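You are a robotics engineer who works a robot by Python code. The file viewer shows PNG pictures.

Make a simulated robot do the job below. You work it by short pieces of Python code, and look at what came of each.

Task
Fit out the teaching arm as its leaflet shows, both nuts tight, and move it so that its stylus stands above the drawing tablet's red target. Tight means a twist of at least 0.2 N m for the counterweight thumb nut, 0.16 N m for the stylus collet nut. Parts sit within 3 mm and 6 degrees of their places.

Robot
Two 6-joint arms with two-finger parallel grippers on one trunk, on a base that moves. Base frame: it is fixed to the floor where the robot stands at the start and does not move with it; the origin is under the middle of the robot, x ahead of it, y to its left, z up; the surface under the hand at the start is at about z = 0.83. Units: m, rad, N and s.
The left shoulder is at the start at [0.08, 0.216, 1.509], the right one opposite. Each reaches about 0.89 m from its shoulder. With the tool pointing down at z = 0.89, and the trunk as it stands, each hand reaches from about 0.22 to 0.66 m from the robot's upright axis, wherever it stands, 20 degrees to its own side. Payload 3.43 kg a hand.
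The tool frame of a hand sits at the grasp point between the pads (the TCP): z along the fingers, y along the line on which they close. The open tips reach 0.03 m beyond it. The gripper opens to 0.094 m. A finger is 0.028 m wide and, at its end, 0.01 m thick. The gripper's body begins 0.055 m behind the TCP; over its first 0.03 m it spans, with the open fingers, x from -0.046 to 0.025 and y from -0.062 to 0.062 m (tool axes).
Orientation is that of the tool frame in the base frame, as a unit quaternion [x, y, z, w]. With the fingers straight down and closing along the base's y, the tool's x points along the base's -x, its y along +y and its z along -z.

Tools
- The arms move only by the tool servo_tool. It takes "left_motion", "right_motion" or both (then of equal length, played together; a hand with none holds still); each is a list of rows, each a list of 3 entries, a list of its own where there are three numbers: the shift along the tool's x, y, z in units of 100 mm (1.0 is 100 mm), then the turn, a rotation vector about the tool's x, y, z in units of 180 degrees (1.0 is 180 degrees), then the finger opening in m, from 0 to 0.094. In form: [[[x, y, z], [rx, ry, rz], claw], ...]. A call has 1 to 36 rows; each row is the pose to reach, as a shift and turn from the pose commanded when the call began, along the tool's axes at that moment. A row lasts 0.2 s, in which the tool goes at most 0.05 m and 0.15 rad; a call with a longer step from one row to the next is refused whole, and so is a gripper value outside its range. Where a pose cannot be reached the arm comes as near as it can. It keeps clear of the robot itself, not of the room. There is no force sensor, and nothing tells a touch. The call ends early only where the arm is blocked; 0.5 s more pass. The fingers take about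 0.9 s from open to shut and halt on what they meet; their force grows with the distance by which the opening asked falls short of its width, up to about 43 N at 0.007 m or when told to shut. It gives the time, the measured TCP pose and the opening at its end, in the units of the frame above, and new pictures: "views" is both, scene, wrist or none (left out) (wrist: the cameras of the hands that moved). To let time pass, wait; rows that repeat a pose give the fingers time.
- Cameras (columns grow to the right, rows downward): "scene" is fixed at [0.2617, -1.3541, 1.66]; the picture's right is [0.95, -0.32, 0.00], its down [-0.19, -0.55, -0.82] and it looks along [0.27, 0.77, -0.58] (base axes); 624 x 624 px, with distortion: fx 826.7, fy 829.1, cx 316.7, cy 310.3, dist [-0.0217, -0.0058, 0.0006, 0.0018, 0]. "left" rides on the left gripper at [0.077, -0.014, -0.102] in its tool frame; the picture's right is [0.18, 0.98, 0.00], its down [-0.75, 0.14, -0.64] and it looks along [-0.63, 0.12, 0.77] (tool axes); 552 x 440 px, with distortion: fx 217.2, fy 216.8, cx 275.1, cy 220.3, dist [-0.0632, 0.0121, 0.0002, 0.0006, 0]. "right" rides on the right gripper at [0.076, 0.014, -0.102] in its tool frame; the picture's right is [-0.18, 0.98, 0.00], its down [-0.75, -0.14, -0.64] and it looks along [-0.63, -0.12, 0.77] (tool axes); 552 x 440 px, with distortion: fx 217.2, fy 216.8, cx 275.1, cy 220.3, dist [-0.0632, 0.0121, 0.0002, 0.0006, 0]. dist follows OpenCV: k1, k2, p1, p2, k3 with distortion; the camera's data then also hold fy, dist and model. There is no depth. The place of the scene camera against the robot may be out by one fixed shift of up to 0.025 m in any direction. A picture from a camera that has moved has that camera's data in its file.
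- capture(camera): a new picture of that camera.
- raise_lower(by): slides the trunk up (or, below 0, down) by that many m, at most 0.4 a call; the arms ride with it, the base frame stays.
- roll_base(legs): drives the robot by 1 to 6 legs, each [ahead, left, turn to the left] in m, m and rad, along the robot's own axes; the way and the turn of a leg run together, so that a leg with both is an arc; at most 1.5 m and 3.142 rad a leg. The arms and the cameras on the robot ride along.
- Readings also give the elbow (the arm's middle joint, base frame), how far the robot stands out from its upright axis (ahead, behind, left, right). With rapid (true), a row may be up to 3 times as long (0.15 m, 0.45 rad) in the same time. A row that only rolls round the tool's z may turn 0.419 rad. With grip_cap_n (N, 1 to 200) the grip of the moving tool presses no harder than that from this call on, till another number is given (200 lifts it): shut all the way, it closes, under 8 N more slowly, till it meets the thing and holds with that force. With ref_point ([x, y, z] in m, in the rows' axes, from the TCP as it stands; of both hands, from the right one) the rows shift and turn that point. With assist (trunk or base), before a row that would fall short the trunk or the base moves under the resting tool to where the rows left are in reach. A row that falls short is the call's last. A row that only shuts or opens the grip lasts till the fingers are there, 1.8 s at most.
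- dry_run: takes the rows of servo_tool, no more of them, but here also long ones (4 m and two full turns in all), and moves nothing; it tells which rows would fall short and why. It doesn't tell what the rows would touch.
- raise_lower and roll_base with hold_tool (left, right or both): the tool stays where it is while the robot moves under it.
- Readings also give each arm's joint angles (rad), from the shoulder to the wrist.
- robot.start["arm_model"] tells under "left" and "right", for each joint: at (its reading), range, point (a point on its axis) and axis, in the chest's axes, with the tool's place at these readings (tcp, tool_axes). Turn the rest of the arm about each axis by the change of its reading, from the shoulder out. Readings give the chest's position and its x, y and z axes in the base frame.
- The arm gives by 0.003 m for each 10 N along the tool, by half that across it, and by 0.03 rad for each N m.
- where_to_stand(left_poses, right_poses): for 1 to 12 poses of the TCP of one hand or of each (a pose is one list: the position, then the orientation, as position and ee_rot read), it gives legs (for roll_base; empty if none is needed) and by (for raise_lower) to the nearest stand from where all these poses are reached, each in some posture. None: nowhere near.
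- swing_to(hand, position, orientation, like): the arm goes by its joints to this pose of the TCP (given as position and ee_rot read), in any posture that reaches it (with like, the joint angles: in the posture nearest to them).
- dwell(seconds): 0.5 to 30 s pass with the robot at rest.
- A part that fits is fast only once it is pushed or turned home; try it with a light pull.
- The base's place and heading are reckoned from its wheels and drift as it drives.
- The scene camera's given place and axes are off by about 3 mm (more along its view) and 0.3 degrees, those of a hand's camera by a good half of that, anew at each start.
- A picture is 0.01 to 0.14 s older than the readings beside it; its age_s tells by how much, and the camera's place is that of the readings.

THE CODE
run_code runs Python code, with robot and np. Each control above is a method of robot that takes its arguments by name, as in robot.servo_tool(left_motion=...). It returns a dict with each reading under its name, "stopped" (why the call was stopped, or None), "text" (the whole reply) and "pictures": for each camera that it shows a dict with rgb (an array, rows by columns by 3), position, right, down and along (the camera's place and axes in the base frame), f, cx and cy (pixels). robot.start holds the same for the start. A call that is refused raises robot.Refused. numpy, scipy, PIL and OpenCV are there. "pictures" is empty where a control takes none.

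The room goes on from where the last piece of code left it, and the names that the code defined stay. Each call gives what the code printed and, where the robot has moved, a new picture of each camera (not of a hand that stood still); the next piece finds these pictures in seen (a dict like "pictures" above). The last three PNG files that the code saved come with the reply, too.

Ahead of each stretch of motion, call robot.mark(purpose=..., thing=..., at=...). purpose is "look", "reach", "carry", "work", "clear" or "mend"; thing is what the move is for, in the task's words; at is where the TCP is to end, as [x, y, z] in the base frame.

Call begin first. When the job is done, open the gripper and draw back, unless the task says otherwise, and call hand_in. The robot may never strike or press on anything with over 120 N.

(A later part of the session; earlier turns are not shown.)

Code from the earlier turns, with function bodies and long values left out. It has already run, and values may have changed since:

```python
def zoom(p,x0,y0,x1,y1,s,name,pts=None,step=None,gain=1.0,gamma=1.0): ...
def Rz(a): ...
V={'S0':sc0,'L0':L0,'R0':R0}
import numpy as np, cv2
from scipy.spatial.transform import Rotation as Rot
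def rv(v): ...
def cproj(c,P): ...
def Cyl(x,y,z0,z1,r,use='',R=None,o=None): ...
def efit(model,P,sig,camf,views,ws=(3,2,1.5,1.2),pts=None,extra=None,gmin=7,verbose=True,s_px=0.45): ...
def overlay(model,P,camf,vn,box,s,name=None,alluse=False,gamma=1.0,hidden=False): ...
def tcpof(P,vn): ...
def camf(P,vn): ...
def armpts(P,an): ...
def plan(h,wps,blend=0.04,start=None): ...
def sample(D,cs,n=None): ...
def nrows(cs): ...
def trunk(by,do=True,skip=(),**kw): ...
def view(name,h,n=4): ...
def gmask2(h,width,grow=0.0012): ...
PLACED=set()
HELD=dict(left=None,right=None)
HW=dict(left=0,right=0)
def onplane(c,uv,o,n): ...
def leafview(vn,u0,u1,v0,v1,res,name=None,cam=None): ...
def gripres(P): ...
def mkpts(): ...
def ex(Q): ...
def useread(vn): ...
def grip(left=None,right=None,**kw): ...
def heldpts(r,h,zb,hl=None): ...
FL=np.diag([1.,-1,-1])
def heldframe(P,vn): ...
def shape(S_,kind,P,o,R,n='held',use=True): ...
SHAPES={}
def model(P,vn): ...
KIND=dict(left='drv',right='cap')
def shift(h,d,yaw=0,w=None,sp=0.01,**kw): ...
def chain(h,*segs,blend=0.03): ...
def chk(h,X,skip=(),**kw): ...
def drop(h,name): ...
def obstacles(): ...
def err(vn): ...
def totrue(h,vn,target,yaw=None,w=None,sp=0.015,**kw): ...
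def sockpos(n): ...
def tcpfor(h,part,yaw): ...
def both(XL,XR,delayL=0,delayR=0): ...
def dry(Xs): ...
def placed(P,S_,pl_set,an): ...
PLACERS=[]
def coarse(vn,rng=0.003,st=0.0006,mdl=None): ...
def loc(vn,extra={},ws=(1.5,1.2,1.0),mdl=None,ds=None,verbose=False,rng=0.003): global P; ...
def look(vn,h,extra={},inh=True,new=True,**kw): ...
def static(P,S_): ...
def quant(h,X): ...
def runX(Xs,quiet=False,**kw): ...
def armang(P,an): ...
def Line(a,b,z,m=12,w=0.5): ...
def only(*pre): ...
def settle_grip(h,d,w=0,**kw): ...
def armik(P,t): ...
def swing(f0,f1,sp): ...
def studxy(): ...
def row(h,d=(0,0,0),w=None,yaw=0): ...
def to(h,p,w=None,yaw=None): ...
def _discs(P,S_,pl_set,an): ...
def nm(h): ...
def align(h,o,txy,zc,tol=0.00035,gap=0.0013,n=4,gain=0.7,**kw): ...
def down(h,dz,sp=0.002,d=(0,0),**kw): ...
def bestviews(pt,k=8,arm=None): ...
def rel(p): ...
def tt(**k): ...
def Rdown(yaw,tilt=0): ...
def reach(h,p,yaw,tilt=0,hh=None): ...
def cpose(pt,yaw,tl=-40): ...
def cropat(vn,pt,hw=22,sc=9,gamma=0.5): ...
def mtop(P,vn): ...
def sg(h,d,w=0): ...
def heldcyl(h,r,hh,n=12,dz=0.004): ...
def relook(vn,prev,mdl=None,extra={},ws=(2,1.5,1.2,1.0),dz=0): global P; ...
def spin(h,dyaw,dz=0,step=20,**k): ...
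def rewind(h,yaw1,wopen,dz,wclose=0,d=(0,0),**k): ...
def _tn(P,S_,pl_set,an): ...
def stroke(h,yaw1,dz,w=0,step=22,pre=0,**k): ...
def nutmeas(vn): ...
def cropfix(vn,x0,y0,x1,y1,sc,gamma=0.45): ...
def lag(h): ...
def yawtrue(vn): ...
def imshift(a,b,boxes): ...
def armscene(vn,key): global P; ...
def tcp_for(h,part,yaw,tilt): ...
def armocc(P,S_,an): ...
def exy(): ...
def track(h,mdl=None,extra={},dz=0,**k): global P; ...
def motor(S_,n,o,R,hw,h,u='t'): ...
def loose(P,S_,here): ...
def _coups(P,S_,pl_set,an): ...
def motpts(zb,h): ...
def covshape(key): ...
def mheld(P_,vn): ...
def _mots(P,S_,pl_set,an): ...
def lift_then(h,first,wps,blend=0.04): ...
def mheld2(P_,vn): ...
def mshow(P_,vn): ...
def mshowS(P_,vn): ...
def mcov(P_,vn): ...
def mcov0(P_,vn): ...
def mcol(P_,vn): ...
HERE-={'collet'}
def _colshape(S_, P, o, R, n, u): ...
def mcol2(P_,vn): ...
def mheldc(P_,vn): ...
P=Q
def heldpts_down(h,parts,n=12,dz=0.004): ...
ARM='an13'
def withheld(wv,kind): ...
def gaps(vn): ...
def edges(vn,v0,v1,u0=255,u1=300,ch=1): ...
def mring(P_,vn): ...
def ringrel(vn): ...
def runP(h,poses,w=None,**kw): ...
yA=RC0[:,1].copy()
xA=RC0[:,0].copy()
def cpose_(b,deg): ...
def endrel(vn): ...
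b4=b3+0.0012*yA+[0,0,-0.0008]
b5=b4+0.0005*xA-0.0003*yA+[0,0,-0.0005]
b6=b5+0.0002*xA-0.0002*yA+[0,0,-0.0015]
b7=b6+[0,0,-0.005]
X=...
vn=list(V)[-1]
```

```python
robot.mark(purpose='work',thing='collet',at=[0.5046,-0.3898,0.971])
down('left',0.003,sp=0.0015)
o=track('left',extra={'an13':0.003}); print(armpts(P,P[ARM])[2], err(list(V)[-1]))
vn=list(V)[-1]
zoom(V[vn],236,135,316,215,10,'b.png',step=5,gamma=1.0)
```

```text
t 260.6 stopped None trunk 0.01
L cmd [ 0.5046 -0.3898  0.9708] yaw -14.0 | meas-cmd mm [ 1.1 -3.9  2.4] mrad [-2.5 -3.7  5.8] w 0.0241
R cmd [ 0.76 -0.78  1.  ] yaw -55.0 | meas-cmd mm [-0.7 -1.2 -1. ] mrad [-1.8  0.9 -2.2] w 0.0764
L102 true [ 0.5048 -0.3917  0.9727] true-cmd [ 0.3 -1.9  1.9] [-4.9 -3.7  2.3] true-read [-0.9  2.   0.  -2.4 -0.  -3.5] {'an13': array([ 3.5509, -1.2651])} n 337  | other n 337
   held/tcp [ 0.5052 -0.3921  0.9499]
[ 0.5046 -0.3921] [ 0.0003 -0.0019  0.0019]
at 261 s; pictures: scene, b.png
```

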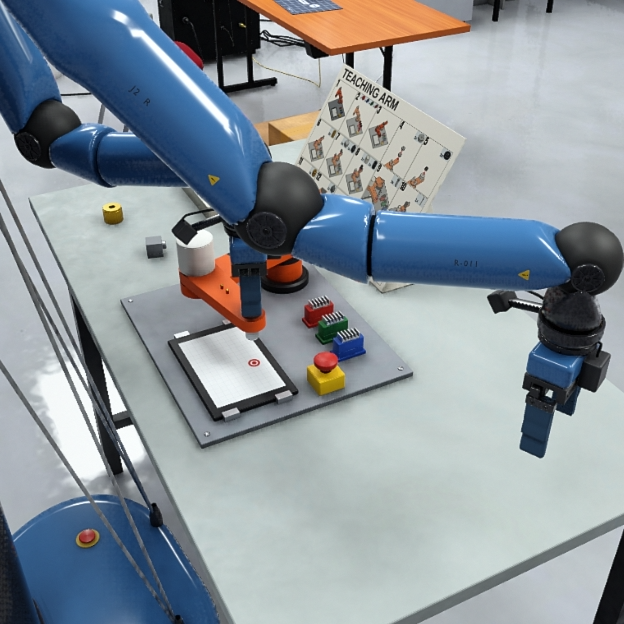

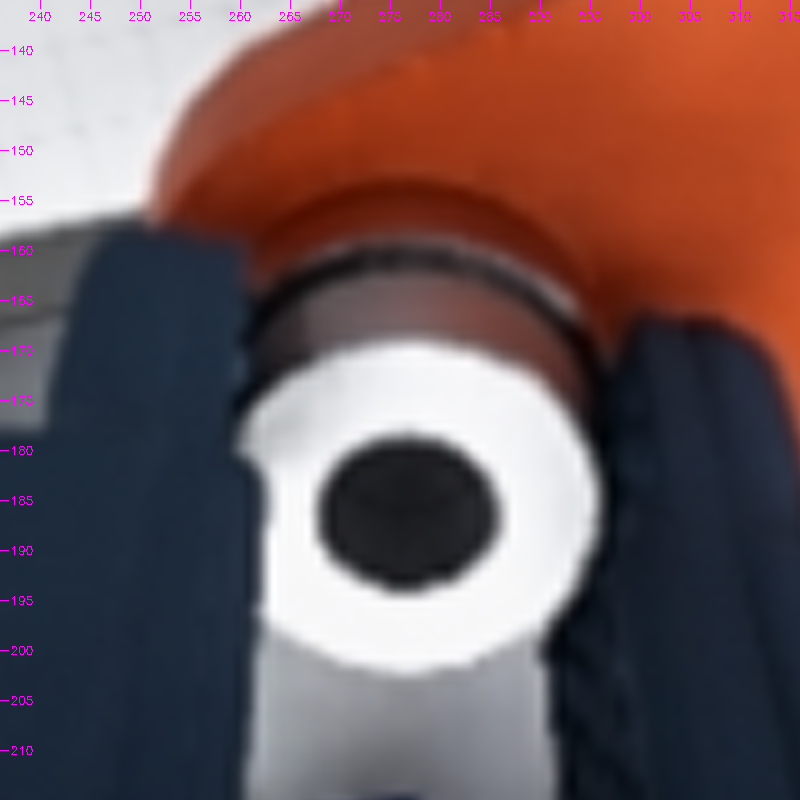

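```python
print(robot.start['arm_model']['left'] if False else [ (j['range']) for j in robot.start['arm_model']['left']['joints']] if isinstance(robot.start['arm_model']['left'],dict) and 'joints' in robot.start['arm_model']['left'] else robot.start['arm_model']['left'].keys())
for tl in (10,15,20,25):
    print(tl,'hold',reach('left',[0.505,-0.392,1.105],-42.5,tl),'gap',reach('left',[0.54,-0.2,1.09],-18,tl),'rack',reach('left',[0.562,0.127,0.965],27,tl))
print(P['styd'],P['sty'],P['rg'],P['zr'],P['zt'])
```

```text
dict_keys(['at', 'range', 'point', 'axis', 'slides', 'tcp', 'tool_axes'])
10 hold (array([-0.98,  0.29,  0.  ,  1.86, -0.  , -1.98,  0.  ]), np.float64(0.0)) gap (array([-0.55,  0.11,  0.  ,  2.07,  0.  , -2.  , -0.  ]), np.float64(0.0)) rack (array([ 0.24,  0.15,  0.  ,  1.6 ,  0.  , -1.58, -0.01]), np.float64(0.0))
15 hold (array([-0.98,  0.25,  0.  ,  1.92, -0.  , -1.9 ,  0.  ]), np.float64(0.0)) gap (array([-0.55,  0.06,  0.  ,  2.11,  0.  , -1.91, -0.  ]), np.float64(0.0)) rack (array([ 0.24,  0.1 ,  0.  ,  1.65,  0.  , -1.49, -0.01]), np.float64(0.0))
20 hold (array([-0.98,  0.2 ,  0.  ,  1.97, -0.  , -1.82,  0.  ]), np.float64(0.0)) gap (array([-0.55,  0.01,  0.  ,  2.16,  0.  , -1.81, -0.  ]), np.float64(0.0)) rack (array([ 0.24,  0.06,  0.  ,  1.69,  0.  , -1.4 , -0.01]), np.float64(0.0))
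25 hold (array([-0.98,  0.15,  0.  ,  2.01, -0.  , -1.72,  0.  ]), np.float64(0.0)) gap (array([-0.55, -0.05,  0.  ,  2.19,  0.  , -1.71, -0.  ]), np.float64(0.0)) rack (array([ 0.24,  0.01,  0.  ,  1.72,  0.  , -1.29, -0.01]), np.float64(0.0))
[0.0052 0.961  0.0083 0.9241 0.9316] [ 0.5652  0.1271  0.0022 -0.0258] [0.0258 0.0225 0.0148 0.0105 0.9408 0.002 ] 0.8475 0.8173859249276598
at 261 s; pictures: none, as the robot has not moved
```

```python
print(np.round(robot.start['arm_model']['left']['range'],2).tolist())
P['zcol']=0.9500
def _pcol(P_,S_,pl_set,an):
    if 'collet' in pl_set:
        t_=armpts(P_,armang(P_,an))[2]; shape(S_,'collet',P_,np.r_[t_,P_['zcol']],np.eye(3),'pcol'); S_['pcolb']['use']=''; S_['ringi']['use']=''
PLACERS.append(_pcol)
TS=15; yS=27
def styaxis(z):
    R=rv([P['sty'][2],P['sty'][3],0]); return np.r_[P['sty'][:2],P['zr']]+R[:,2]*(z-P['zr'])/R[2,2]
RS=Rdown(yS,TS); G=styaxis(0.9365); gS=G-RS@np.array([0.003,0,0.03]); print(G,gS)
offL=np.array([0.0005,-0.002,-0.0005])
hovS=gS-RS[:,2]*0.034-offL
save_=(KIND['left'],HELD['left'],HW['left'])
KIND['left']=None; HELD['left']=None; HW['left']=0; PLACED.add('collet')
A=np.array([row('left',[0,0,0.003]),row('left',[0,0,0.003],w=0.04)])
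c0=dict(p=A[-1][:3].copy(),yaw=-14.,w=0.04,tilt=0.)
B=np.array([row('left',[0,0,0.012],w=0.04),row('left',[0.001,0.002,0.032],w=0.04)]); c0['p']=B[-1][:3].copy()
D,cs=plan('left',[([0.515,-0.36,1.025],-12,0.04,0.04,1),([0.54,-0.2,1.03],2,0.04,0.048,6),([0.545,0.06,1.025],22,0.04,0.048,13),(hovS-RS[:,2]*0.015,yS,0.04,0.03,TS),(hovS,yS,0.04,0.02,TS)],0.04,start=c0)
X=np.vstack([A,B,sample(D,cs,nrows(cs))]); print(X.round(3)); chk('left',X[2:]); dry({'left':X})
```

```text
[[-1.87, 1.87], [-1.15, 2.16], [0.0, 0.0], [0.03, 2.57], [-2.86, 2.86], [-2.01, 2.01], [-3.0, 3.0]]
[0.5629 0.1269 0.9365] [0.5586 0.1247 0.9663]
[[  0.505  -0.39    0.974 -14.      0.      0.   ]
 [  0.505  -0.39    0.974 -14.      0.04    0.   ]
 [  0.505  -0.39    0.983 -14.      0.04    0.   ]
 [  0.506  -0.388   1.003 -14.      0.04    0.   ]
 [  0.509  -0.378   1.01  -13.325   0.04    0.337]
 [  0.517  -0.347   1.024 -10.806   0.04    1.406]
 [  0.524  -0.304   1.027  -7.062   0.04    2.763]
 [  0.531  -0.259   1.028  -3.2     0.04    4.143]
 [  0.537  -0.215   1.029   0.628   0.04    5.508]
 [  0.54   -0.171   1.029   4.249   0.04    6.787]
 [  0.541  -0.126   1.029   7.693   0.04    7.992]
 [  0.542  -0.081   1.028  11.129   0.04    9.195]
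 [  0.543  -0.037   1.027  14.566   0.04   10.398]
 [  0.544   0.008   1.026  18.002   0.04   11.601]
 [  0.545   0.049   1.025  21.175   0.04   12.729]
 [  0.546   0.081   1.021  23.739   0.04   13.699]
 [  0.547   0.107   1.016  25.86    0.04   14.544]
 [  0.549   0.122   1.006  27.      0.04   15.   ]
 [  0.55    0.123   1.     27.      0.04   15.   ]]
left clear(mm): [('finger', 'pcol', np.float64(5.8), 0), ('finger', 'pcolh', np.float64(12.3), 0), ('finger', 'ring', np.float64(12.4), 0), ('finger', 'ringi', np.float64(14.1), 0)]
every row is in reach
at 261 s; pictures: scene
```

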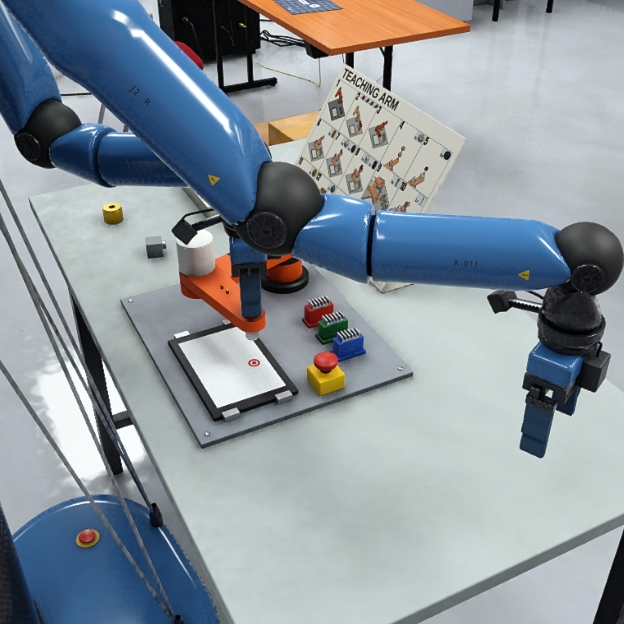

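```python
robot.mark(purpose='clear',thing='collet',at=[float(v) for v in X[3,:3].round(4)])
runX({'left':X[:4]},quiet=True)
view('S27','scene',6)
robot.mark(purpose='reach',thing='stylus',at=[float(v) for v in gS.round(4)])
runX({'left':X[4:]})
vn=nm('left'); look(vn,'left',ws=(2.5,2,1.5,1.2,1.0))
overlay(model,P,camf,vn,(216,90,336,230),7,'a.png',gamma=0.7)
overlay(model,P,camf,'S27',(225,285,280,345),14,'c.png',gamma=0.8)
```

```text
t 265.7 stopped None trunk 0.01
L cmd [0.5502 0.1227 0.9996] yaw 27.0 | meas-cmd mm [ 2.4 -2.5  0.3] mrad [-2.9 -0.9  0.7] w 0.0402
R cmd [ 0.76 -0.78  1.  ] yaw -55.0 | meas-cmd mm [-0.3 -1.3 -1.3] mrad [-1.8  0.9 -2.2] w 0.0764
L103 true [0.5513 0.1192 0.9979] true-cmd [ 1.1 -3.6 -1.7] [-2.9  0.1  0.7] true-read [-1.3 -1.  -1.5  0.   1.   0. ] {} n 74
at 266 s; pictures: scene, left, a.png, c.png
```

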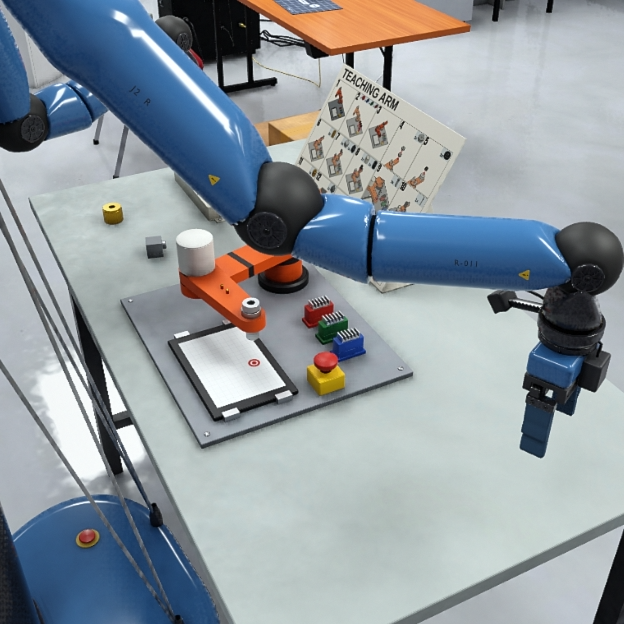

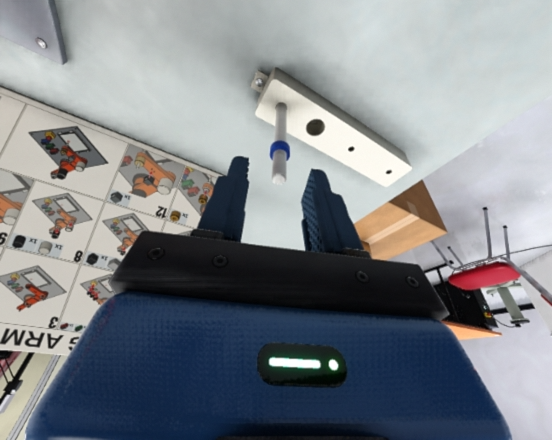

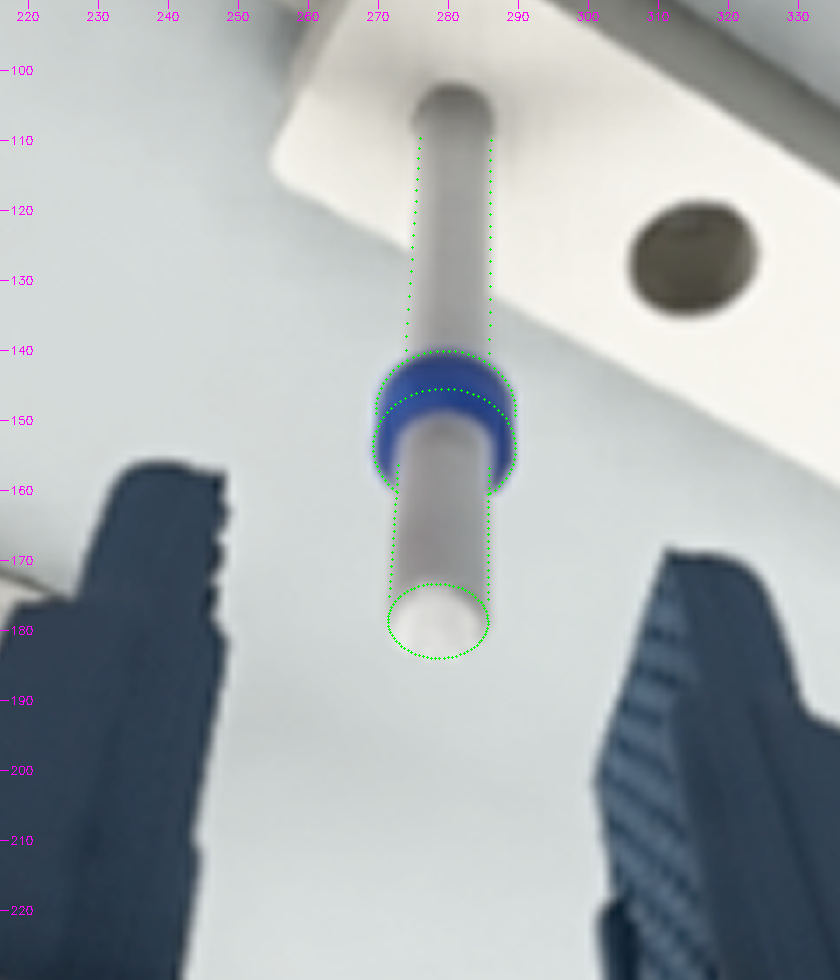

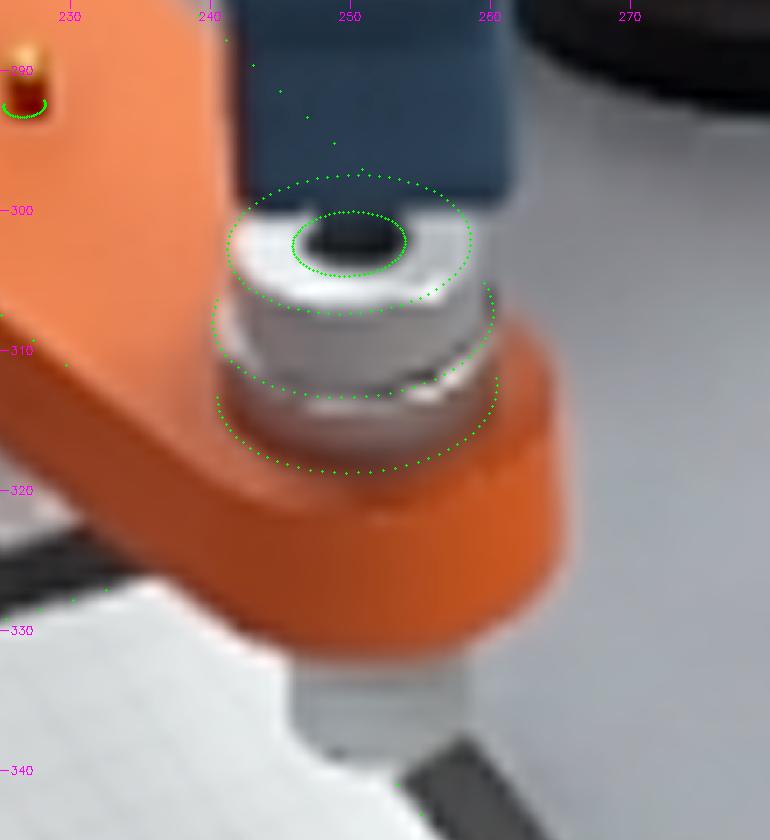

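```python
e_=err('L103'); tg=gS-(0.7*e_+0.3*offL); print(tg)
X=chain('left',[(tg,yS,0.024,0.013,TS)]); print(X.round(4)); chk('left',X)
runX({'left':X})
vn=nm('left'); look(vn,'left',ws=(2.5,2,1.5,1.2,1.0))
p_,R_=tcpof(P,vn); print('G in tool',(R_.T@(G-p_)*1000).round(1))
overlay(model,P,camf,vn,(216,100,336,240),7,'a.png',gamma=0.7)
```

```text
[0.5577 0.1278 0.9676]
[[ 0.5513  0.1235  0.9951 27.      0.0378 15.    ]
 [ 0.5539  0.1253  0.9836 27.      0.032  15.    ]
 [ 0.5566  0.1271  0.9721 27.      0.0262 15.    ]
 [ 0.5577  0.1278  0.9676 27.      0.024  15.    ]]
left clear(mm): [('finger', 'stylust', np.float64(3.7), 3), ('finger', 'stylusc', np.float64(5.1), 3), ('finger', 'stylus', np.float64(13.2), 3), ('body', 'stylust', np.float64(59.2), 3)]
t 266.9 stopped None trunk 0.01
L cmd [0.5577 0.1278 0.9676] yaw 27.0 | meas-cmd mm [ 2.  -1.3  1.4] mrad [-3.4  1.   0.8] w 0.0243
R cmd [ 0.76 -0.78  1.  ] yaw -55.0 | meas-cmd mm [-0.4 -1.4 -1.3] mrad [-1.8  0.9 -2.2] w 0.0764
L104 true [0.5582 0.1263 0.9677] true-cmd [ 0.6 -1.5  0.2] [-4.2  1.5  0.8] true-read [-1.5 -0.2 -0.8 -0.8  0.4 -0. ] {} n 81
G in tool [ 3.7 -1.5 31.4]
at 267 s; pictures: scene, left, a.png
```

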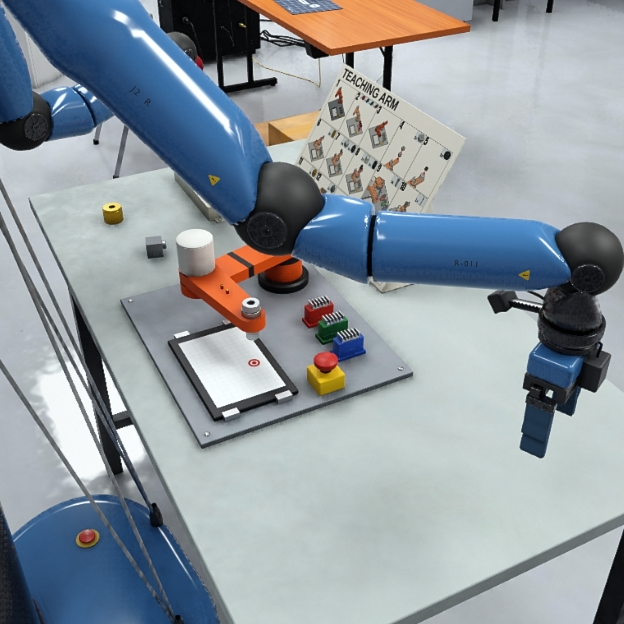

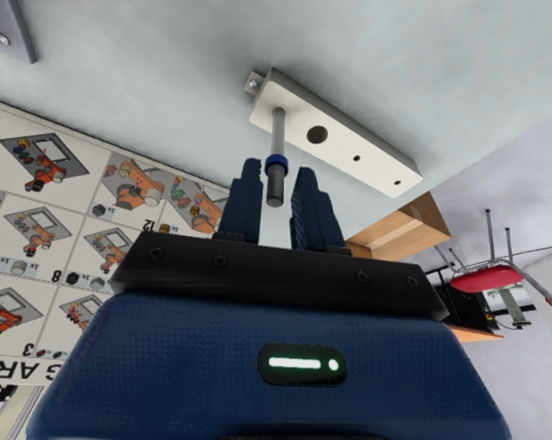

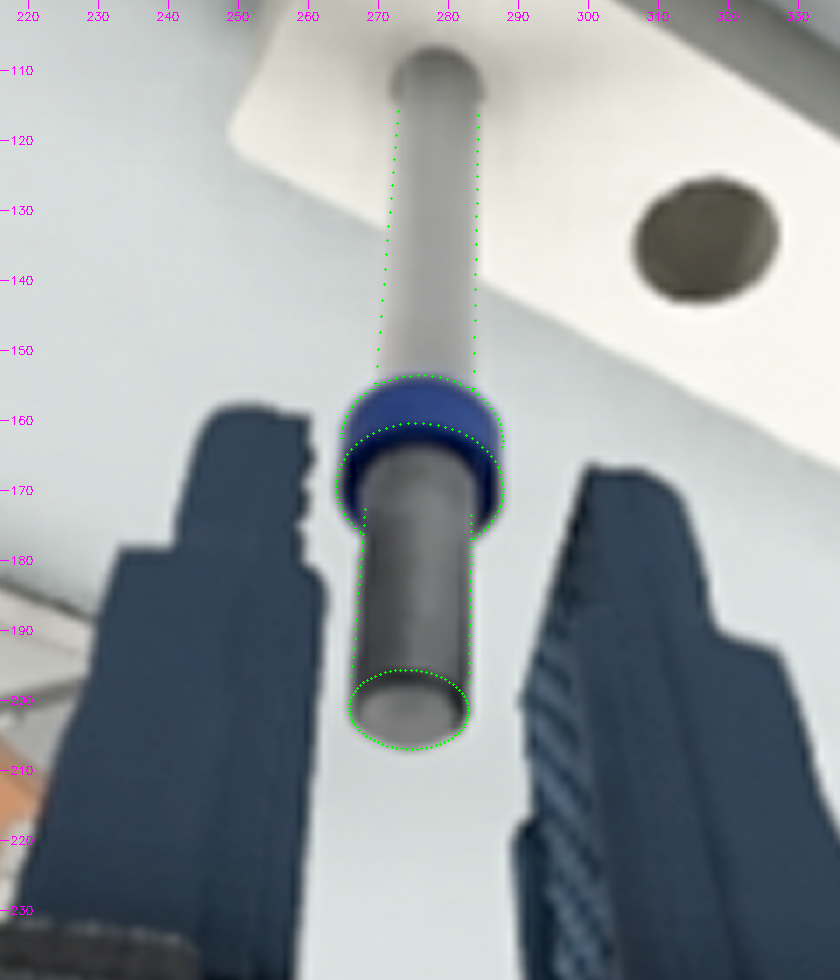

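```python
d_=-0.0016*RS[:,1]+np.array([0,0,-0.0008])
X=sg('left',d_,w=0); print(X.round(4))
runX({'left':X})
vn=nm('left'); look(vn,'left',extra={'sty':[0.001,0.001,0.01,0.01]},ws=(2.5,2,1.5,1.2,1.0))
overlay(model,P,camf,vn,(216,100,336,240),7,'a.png',gamma=0.7)
```

```text
[[ 0.5584  0.1264  0.9668 27.      0.024  15.    ]
 [ 0.5584  0.1264  0.9668 27.      0.     15.    ]]
t 267.8 stopped None trunk 0.01
L cmd [0.5584 0.1264 0.9668] yaw 27.0 | meas-cmd mm [ 0.1 -2.4  1.4] mrad [-3.4  1.   0.8] w 0.0097
R cmd [ 0.76 -0.78  1.  ] yaw -55.0 | meas-cmd mm [-0.3 -1.4 -1.4] mrad [-1.8  0.9 -2.2] w 0.0764
L105 true [0.5583 0.1239 0.9676] true-cmd [-0.1 -2.5  0.8] [-3.5  1.   0.8] true-read [-0.2 -0.1 -0.1 -0.1 -0.1 -0. ] {'sty': array([ 0.5655,  0.1272,  0.0039, -0.0202])} n 30
at 268 s; pictures: scene, left, a.png
```

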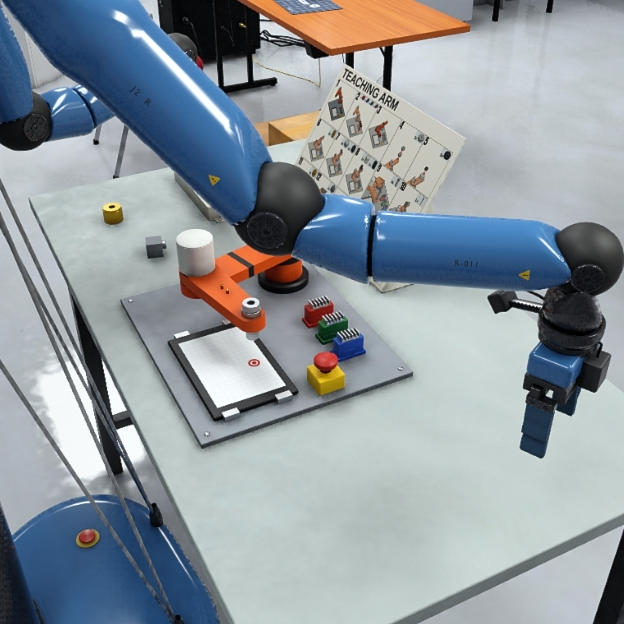

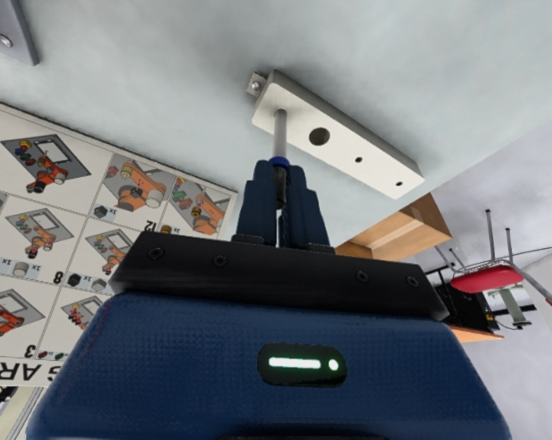

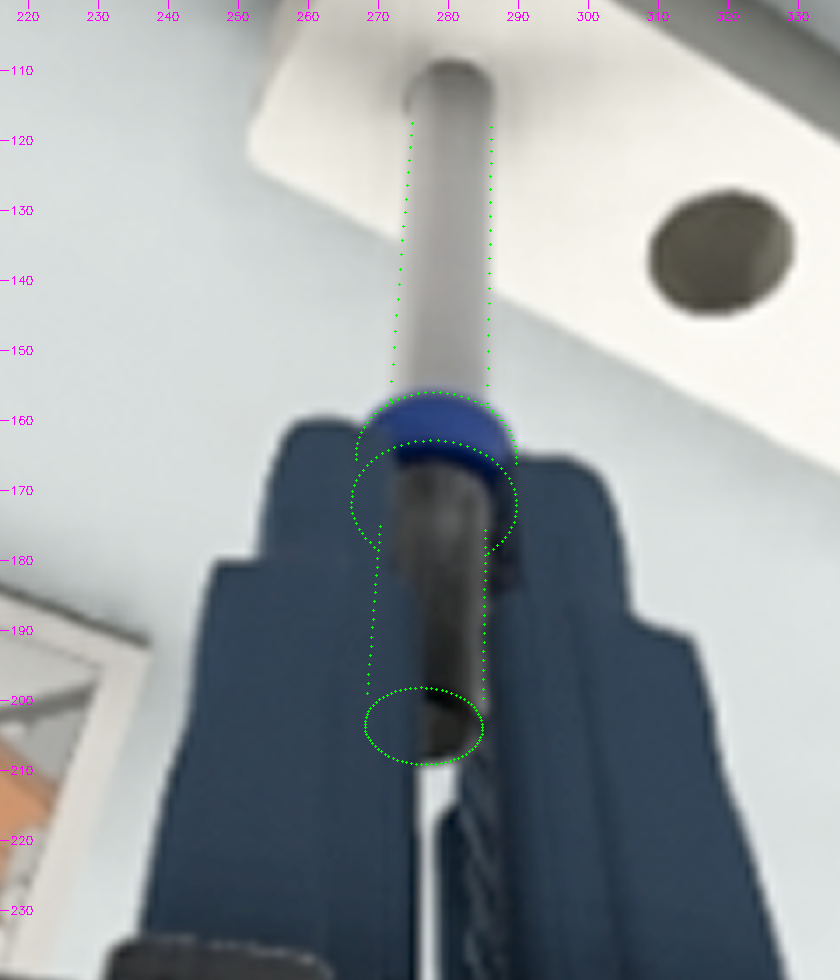

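```python
P['styL']=np.array([0.095,0.104,0.002])   # end of the straight shaft, tip, tip radius (below the collar's underside)
def _styshape(S_,P,o,R,n,u):   # o: centre of the collar's underside
    r,zt_,rc,z0,z1=P['styd']; L=P['styL']
    S_[n]=dict(Cyl(0,0,-L[0],0,r,u('s'),R,o),m=16); S_[n+'c']=dict(Cyl(0,0,0,z1-z0,rc,u('tb'),R,o),n=24); S_[n+'t']=dict(Cyl(0,0,z1-z0,zt_-z0,r,u('ts'),R,o),n=20)
SHAPES['stylus']=_styshape
p_,R_=tcpof(P,'L105'); Rs_=rv([P['sty'][2],P['sty'][3],0])@Rz(np.radians(yS))
P['in_left']=np.r_[R_.T@(styaxis(0.9241)-p_),Rot.from_matrix((R_@FL).T@Rs_).as_rotvec()]; P['in_left'][5]=0; print(P['in_left'])
KIND['left']='stylus'; HERE.discard('stylus'); HW['left']=0.01
HELD['left']=heldpts_down('left',[(0.0052,-0.106,0.037),(0.0083,0,0.0075)])
robot.mark(purpose='carry',thing='stylus',at=[0.5,-0.386,0.995])
ax=Rs_[:,2]
X=np.array([row('left',ax*z_) for z_ in (0.008,0.022,0.04,0.06,0.075)])
runX({'left':X})
vn=nm('left'); view(vn,'left',6); V[vn]['held']='stylus'
overlay(model,P,camf,vn,(246,85,316,215),8,'a.png',gamma=0.7)
zoom(V[vn],260,85,300,125,20,'b.png',step=5,gamma=1.0)
```

```text
[ 0.005   0.0003  0.0437 -0.3754 -0.0049  0.    ]
t 269.3 stopped None trunk 0.01
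L cmd [0.5569 0.1261 1.0418] yaw 27.0 | meas-cmd mm [ 2.9 -1.5 -0.3] mrad [-3.4  1.   0.8] w 0.0097
R cmd [ 0.76 -0.78  1.  ] yaw -55.0 | meas-cmd mm [-0.2 -1.4 -1.5] mrad [-1.8  0.9 -2.2] w 0.0764
at 269 s; pictures: scene, left, a.png, b.png
```

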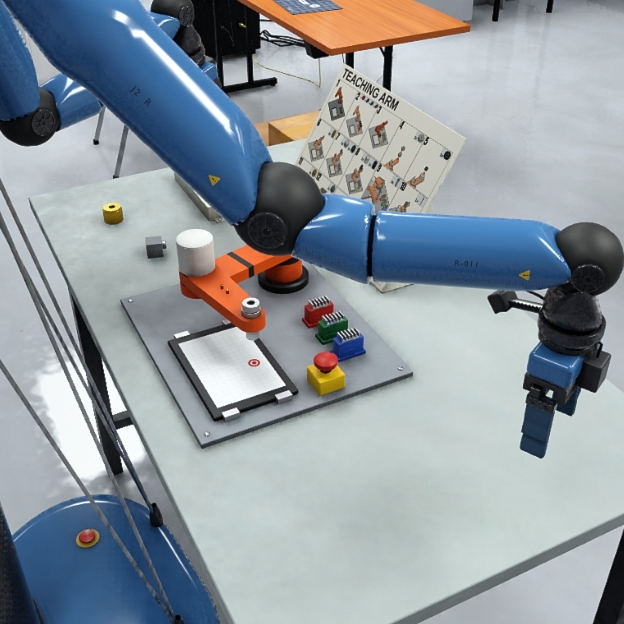

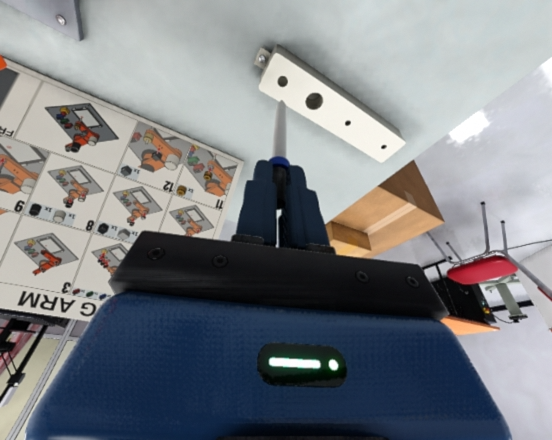

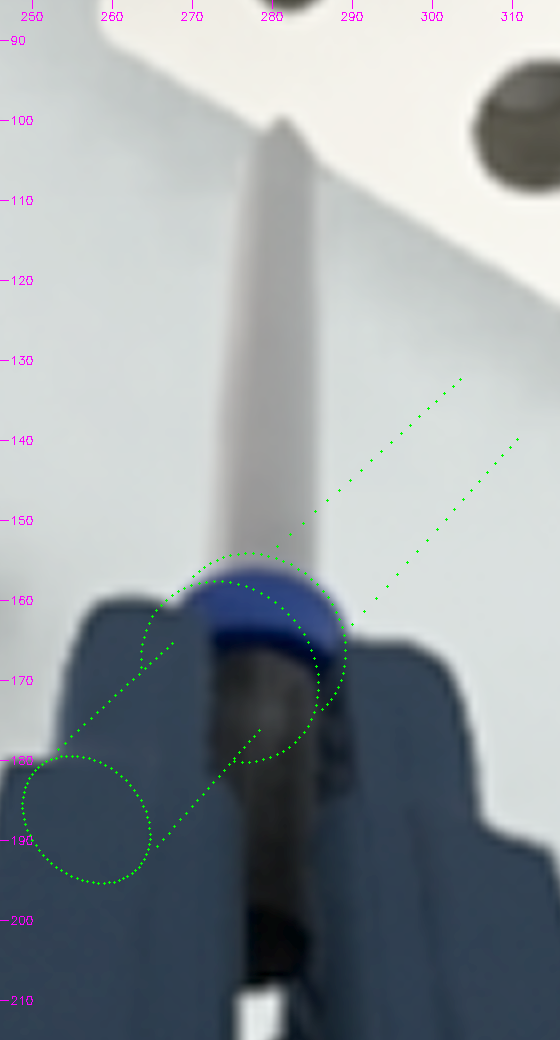

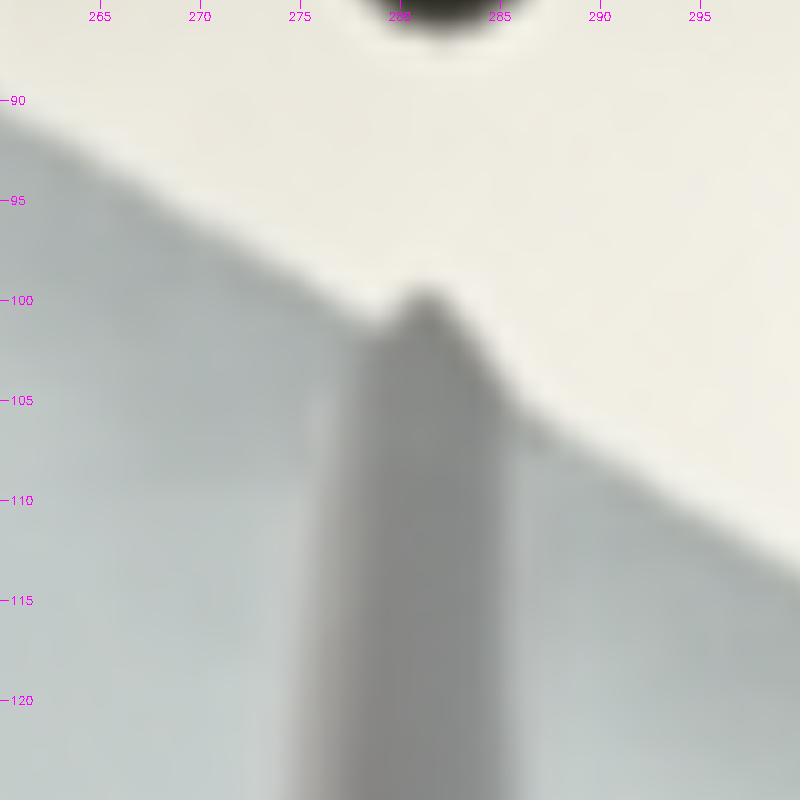

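```python
a_=(R_@FL).T@ax; rvv=np.cross([0,0,1],a_); rvv=rvv/np.linalg.norm(rvv)*np.arccos(a_[2]); P['in_left'][3:]=rvv; print(P['in_left'])
vn='L106'
Q=efit(mheldc,P,{'in_left':[0.001,0.0005,0.0007,0.02,1e-4,1e-6]},camf,[vn],ws=(2,1.5,1.2,1.0))
P=Q
o,Rh=heldframe(P,vn)
for L_ in (0.09,0.095,0.1,0.103,0.106): print(L_,cproj(camf(P,vn),(o-Rh[:,2]*L_)[None]))
print(Rh[:,2])
overlay(model,P,camf,vn,(246,85,316,215),8,'a.png',gamma=0.7)
```

```text
[ 0.005   0.0003  0.0437  0.0031 -0.2396  0.    ]
{'L106': (41, 0.26)}
  in_left [ 0.0047  0.0003  0.0442  0.0045 -0.2396  0.    ] +- [0.29 0.15 0.64 3.36 0.1  0.  ]
0.09 [[280.9011 106.7628]]
0.095 [[281.0056 104.4121]]
0.1 [[281.107  102.1302]]
0.103 [[281.1665 100.7928]]
0.106 [[281.225   99.4786]]
[-0.0218 -0.0061  0.9997]
at 269 s; pictures: a.png
```

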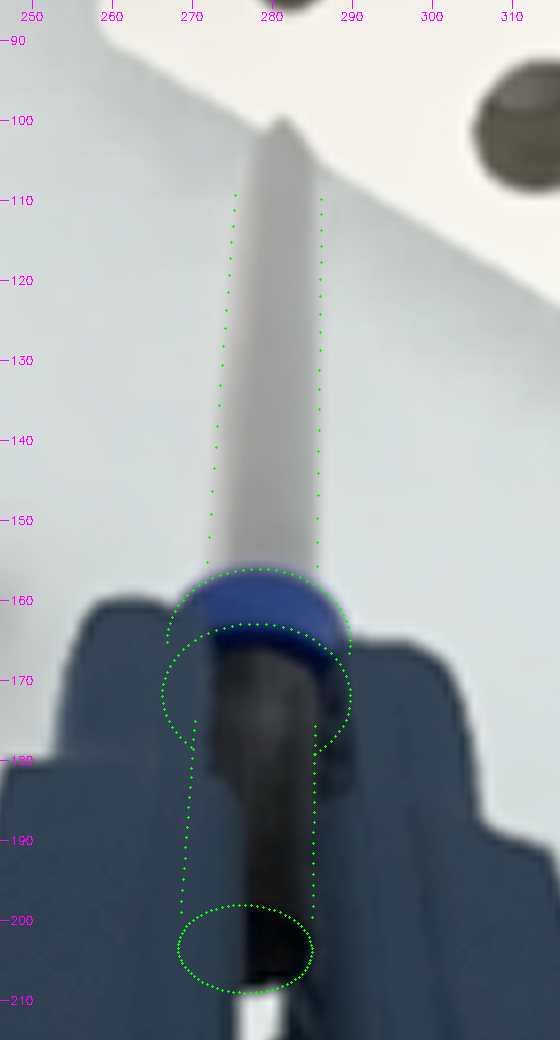

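```python
P['styL'][:]=[0.092,0.1062,0.001]
HELD['left']=heldpts_down('left',[(0.0052,-0.094,0.037),(0.002,-0.1062,-0.094),(0.0083,0,0.0075)])
def tipT(): q=P['in_left']; return q[:3]+FL@rv(q[3:])@np.array([0,0,-P['styL'][1]])
TI=-np.degrees(P['in_left'][4]); yI=-42.5
def tcptip(tip,yaw,tilt): return np.array(tip)-Rdown(yaw,tilt)@tipT()
t=armpts(P,P[ARM])[2]; print(t,tipT(),TI)
hov=tcptip(np.r_[t,0.957],yI,TI)-np.array([0.0007,-0.0023,-0.001])
wps=[(tcptip([0.56,0.07,0.925],20,15),20,0,0.04,15),(tcptip([0.542,-0.2,0.948],-18,15),-18,0,0.046,15),(tcptip([0.53,-0.32,0.96],-34,14.2),-34,0,0.04,14.2),(hov,yI,0,0.025,TI)]
X=chain('left',wps,blend=0.05); print(X.round(3)); chk('left',X); dry({'left':X})
```

```text
[ 0.5046 -0.3921] [ 0.0299 -0.0001  0.1474] 13.726453068338637
[[  0.556   0.115   1.048  25.724   0.     15.   ]
 [  0.553   0.085   1.064  22.116   0.     15.   ]
 [  0.55    0.047   1.075  17.105   0.     15.   ]
 [  0.547   0.006   1.08   11.172   0.     15.   ]
 [  0.544  -0.037   1.084   5.043   0.     15.   ]
 [  0.541  -0.08    1.088  -1.085   0.     15.   ]
 [  0.538  -0.122   1.092  -7.213   0.     15.   ]
 [  0.535  -0.164   1.095 -13.286   0.     14.99 ]
 [  0.533  -0.204   1.099 -18.924   0.     14.889]
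 [  0.53   -0.242   1.103 -24.121   0.     14.693]
 [  0.527  -0.279   1.106 -28.994   0.     14.45 ]
 [  0.523  -0.31    1.109 -33.054   0.     14.242]
 [  0.517  -0.336   1.109 -36.382   0.     14.066]
 [  0.509  -0.358   1.109 -39.159   0.     13.913]
 [  0.502  -0.378   1.108 -41.609   0.     13.776]
 [  0.5    -0.386   1.108 -42.5     0.     13.726]]
left clear(mm): [('held', 'pcol', np.float64(8.0), 15), ('held', 'pcolh', np.float64(8.0), 15), ('held', 'ring', np.float64(17.2), 15), ('held', 'ringi', np.float64(17.2), 15)]
every row is in reach
at 269 s; pictures: scene
```

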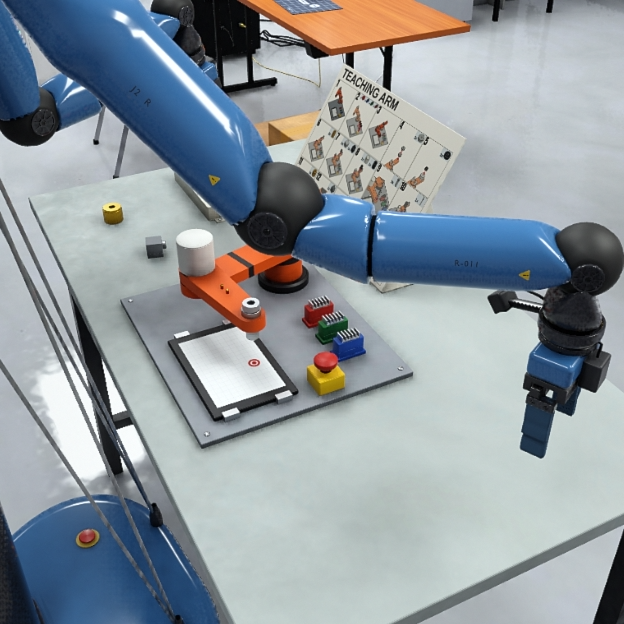

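```python
runX({'left':X})
P['an14']=P['an13'].copy(); ARM='an14'
vn=nm('left'); o=look(vn,'left',extra={'an14':0.003},inh=False,ws=(2.5,2,1.5,1.2,1.0))
def tipof(vn):
    o_,Rh=heldframe(P,vn); tp=o_-Rh[:,2]*P['styL'][1]; t_=armpts(P,P[ARM])[2]
    s_=(P['zcol']-tp[2])/Rh[2,2]; at=tp+Rh[:,2]*s_
    print('tip',tp.round(4),'axis',Rh[:,2].round(4),'holder',t_.round(4),'axis at collet top - holder mm',((at[:2]-t_)*1000).round(2)); return tp,at[:2]-t_
tipof(vn)
view('S28','scene',6)
overlay(model,P,camf,vn,(256,75,306,125),16,'a.png',gamma=0.9)
overlay(withheld(vn,'stylus'),P,camf,'S28',(225,255,280,325),12,'c.png',gamma=0.8)
```

```text
t 272.9 stopped None trunk 0.01
L cmd [ 0.4997 -0.3857  1.1082] yaw -42.5 | meas-cmd mm [-0.5 -4.3  2.8] mrad [ 1.3 -4.  -0.1] w 0.0097
R cmd [ 0.76 -0.78  1.  ] yaw -55.0 | meas-cmd mm [-0.3 -1.4 -1.4] mrad [-1.8  0.9 -2.2] w 0.0764
L107 true [ 0.4985 -0.389   1.1081] true-cmd [-1.1 -3.3 -0.2] [ 0.  -4.5 -0.9] true-read [-0.7  1.  -2.4 -1.2 -0.5 -0.8] {'an14': array([ 3.5526, -1.2632])} n 617
  held part at [ 0.5033 -0.3927  1.064 ] yaw -42.59
tip [ 0.5035 -0.3931  0.9578] axis [-0.0015  0.0033  1.    ] holder [ 0.505  -0.3923] axis at collet top - holder mm [-1.56 -0.79]
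at 273 s; pictures: scene, left, a.png, c.png
```

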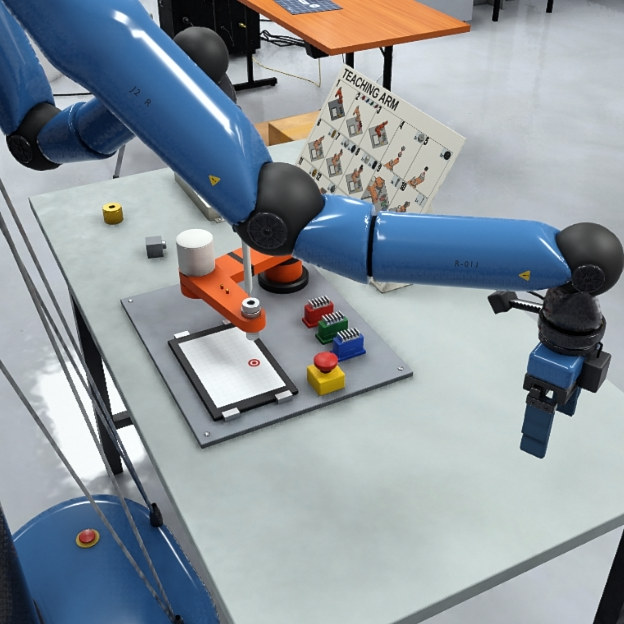

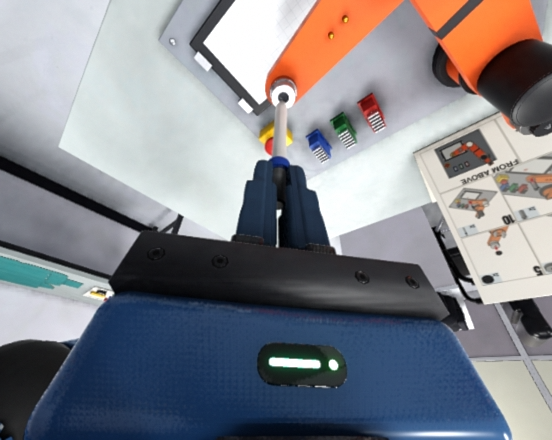

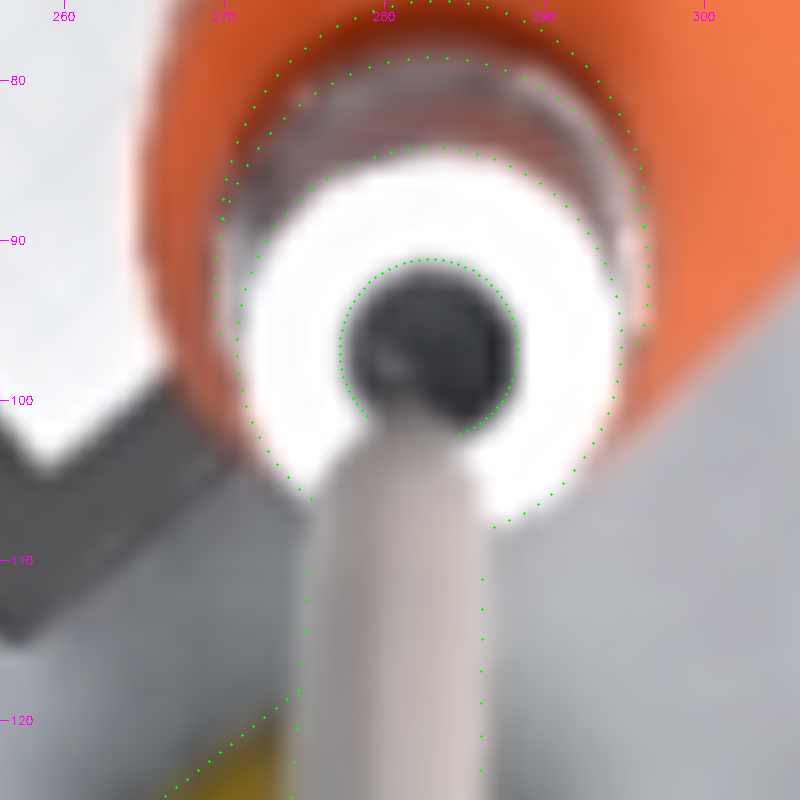

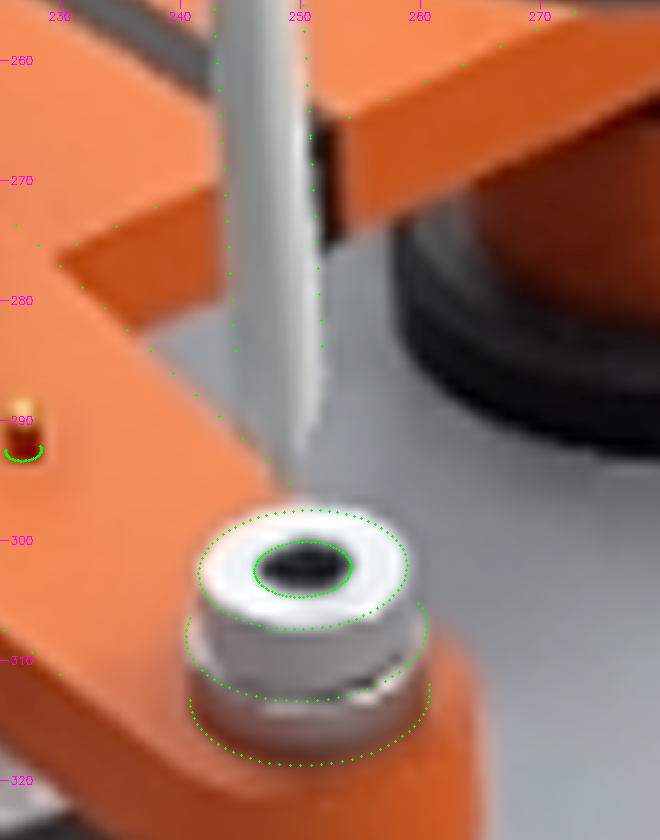

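```python
runX({'left':np.array([row('left',[0.0013,0.0007,-0.005]),row('left',[0.0014,0.0007,-0.011]),row('left',[0.0014,0.0007,-0.015])])})
def mno_inner(P_,vn):
    S_=model(P_,vn); return S_
o=track('left',extra={'an14':0.003}); vn=list(V)[-1]; tipof(vn)
view('S29','scene',6)
overlay(model,P,camf,vn,(256,80,306,130),16,'a.png',gamma=0.9)
overlay(withheld(vn,'stylus'),P,camf,'S29',(230,275,275,325),15,'c.png',gamma=0.8)
```

```text
t 273.9 stopped None trunk 0.01
L cmd [ 0.5011 -0.385   1.0932] yaw -42.5 | meas-cmd mm [ 0.2 -3.   1.4] mrad [ 1.3 -4.  -0.1] w 0.0097
R cmd [ 0.76 -0.78  1.  ] yaw -55.0 | meas-cmd mm [-0.3 -1.6 -1.5] mrad [-1.8  0.9 -2.2] w 0.0764
L108 true [ 0.5006 -0.387   1.0929] true-cmd [-0.5 -2.  -0.4] [ 0.6 -4.9 -1.1] true-read [-0.7  1.  -1.2 -0.6 -0.9 -1. ] {'an14': array([ 3.5525, -1.2645])} n 585  | other n 584
   held/tcp [ 0.5054 -0.3907  1.0488]
tip [ 0.5056 -0.391   0.9426] axis [-0.0019  0.0027  1.    ] holder [ 0.5048 -0.3923] axis at collet top - holder mm [0.76 1.34]
at 274 s; pictures: scene, left, a.png, c.png
```

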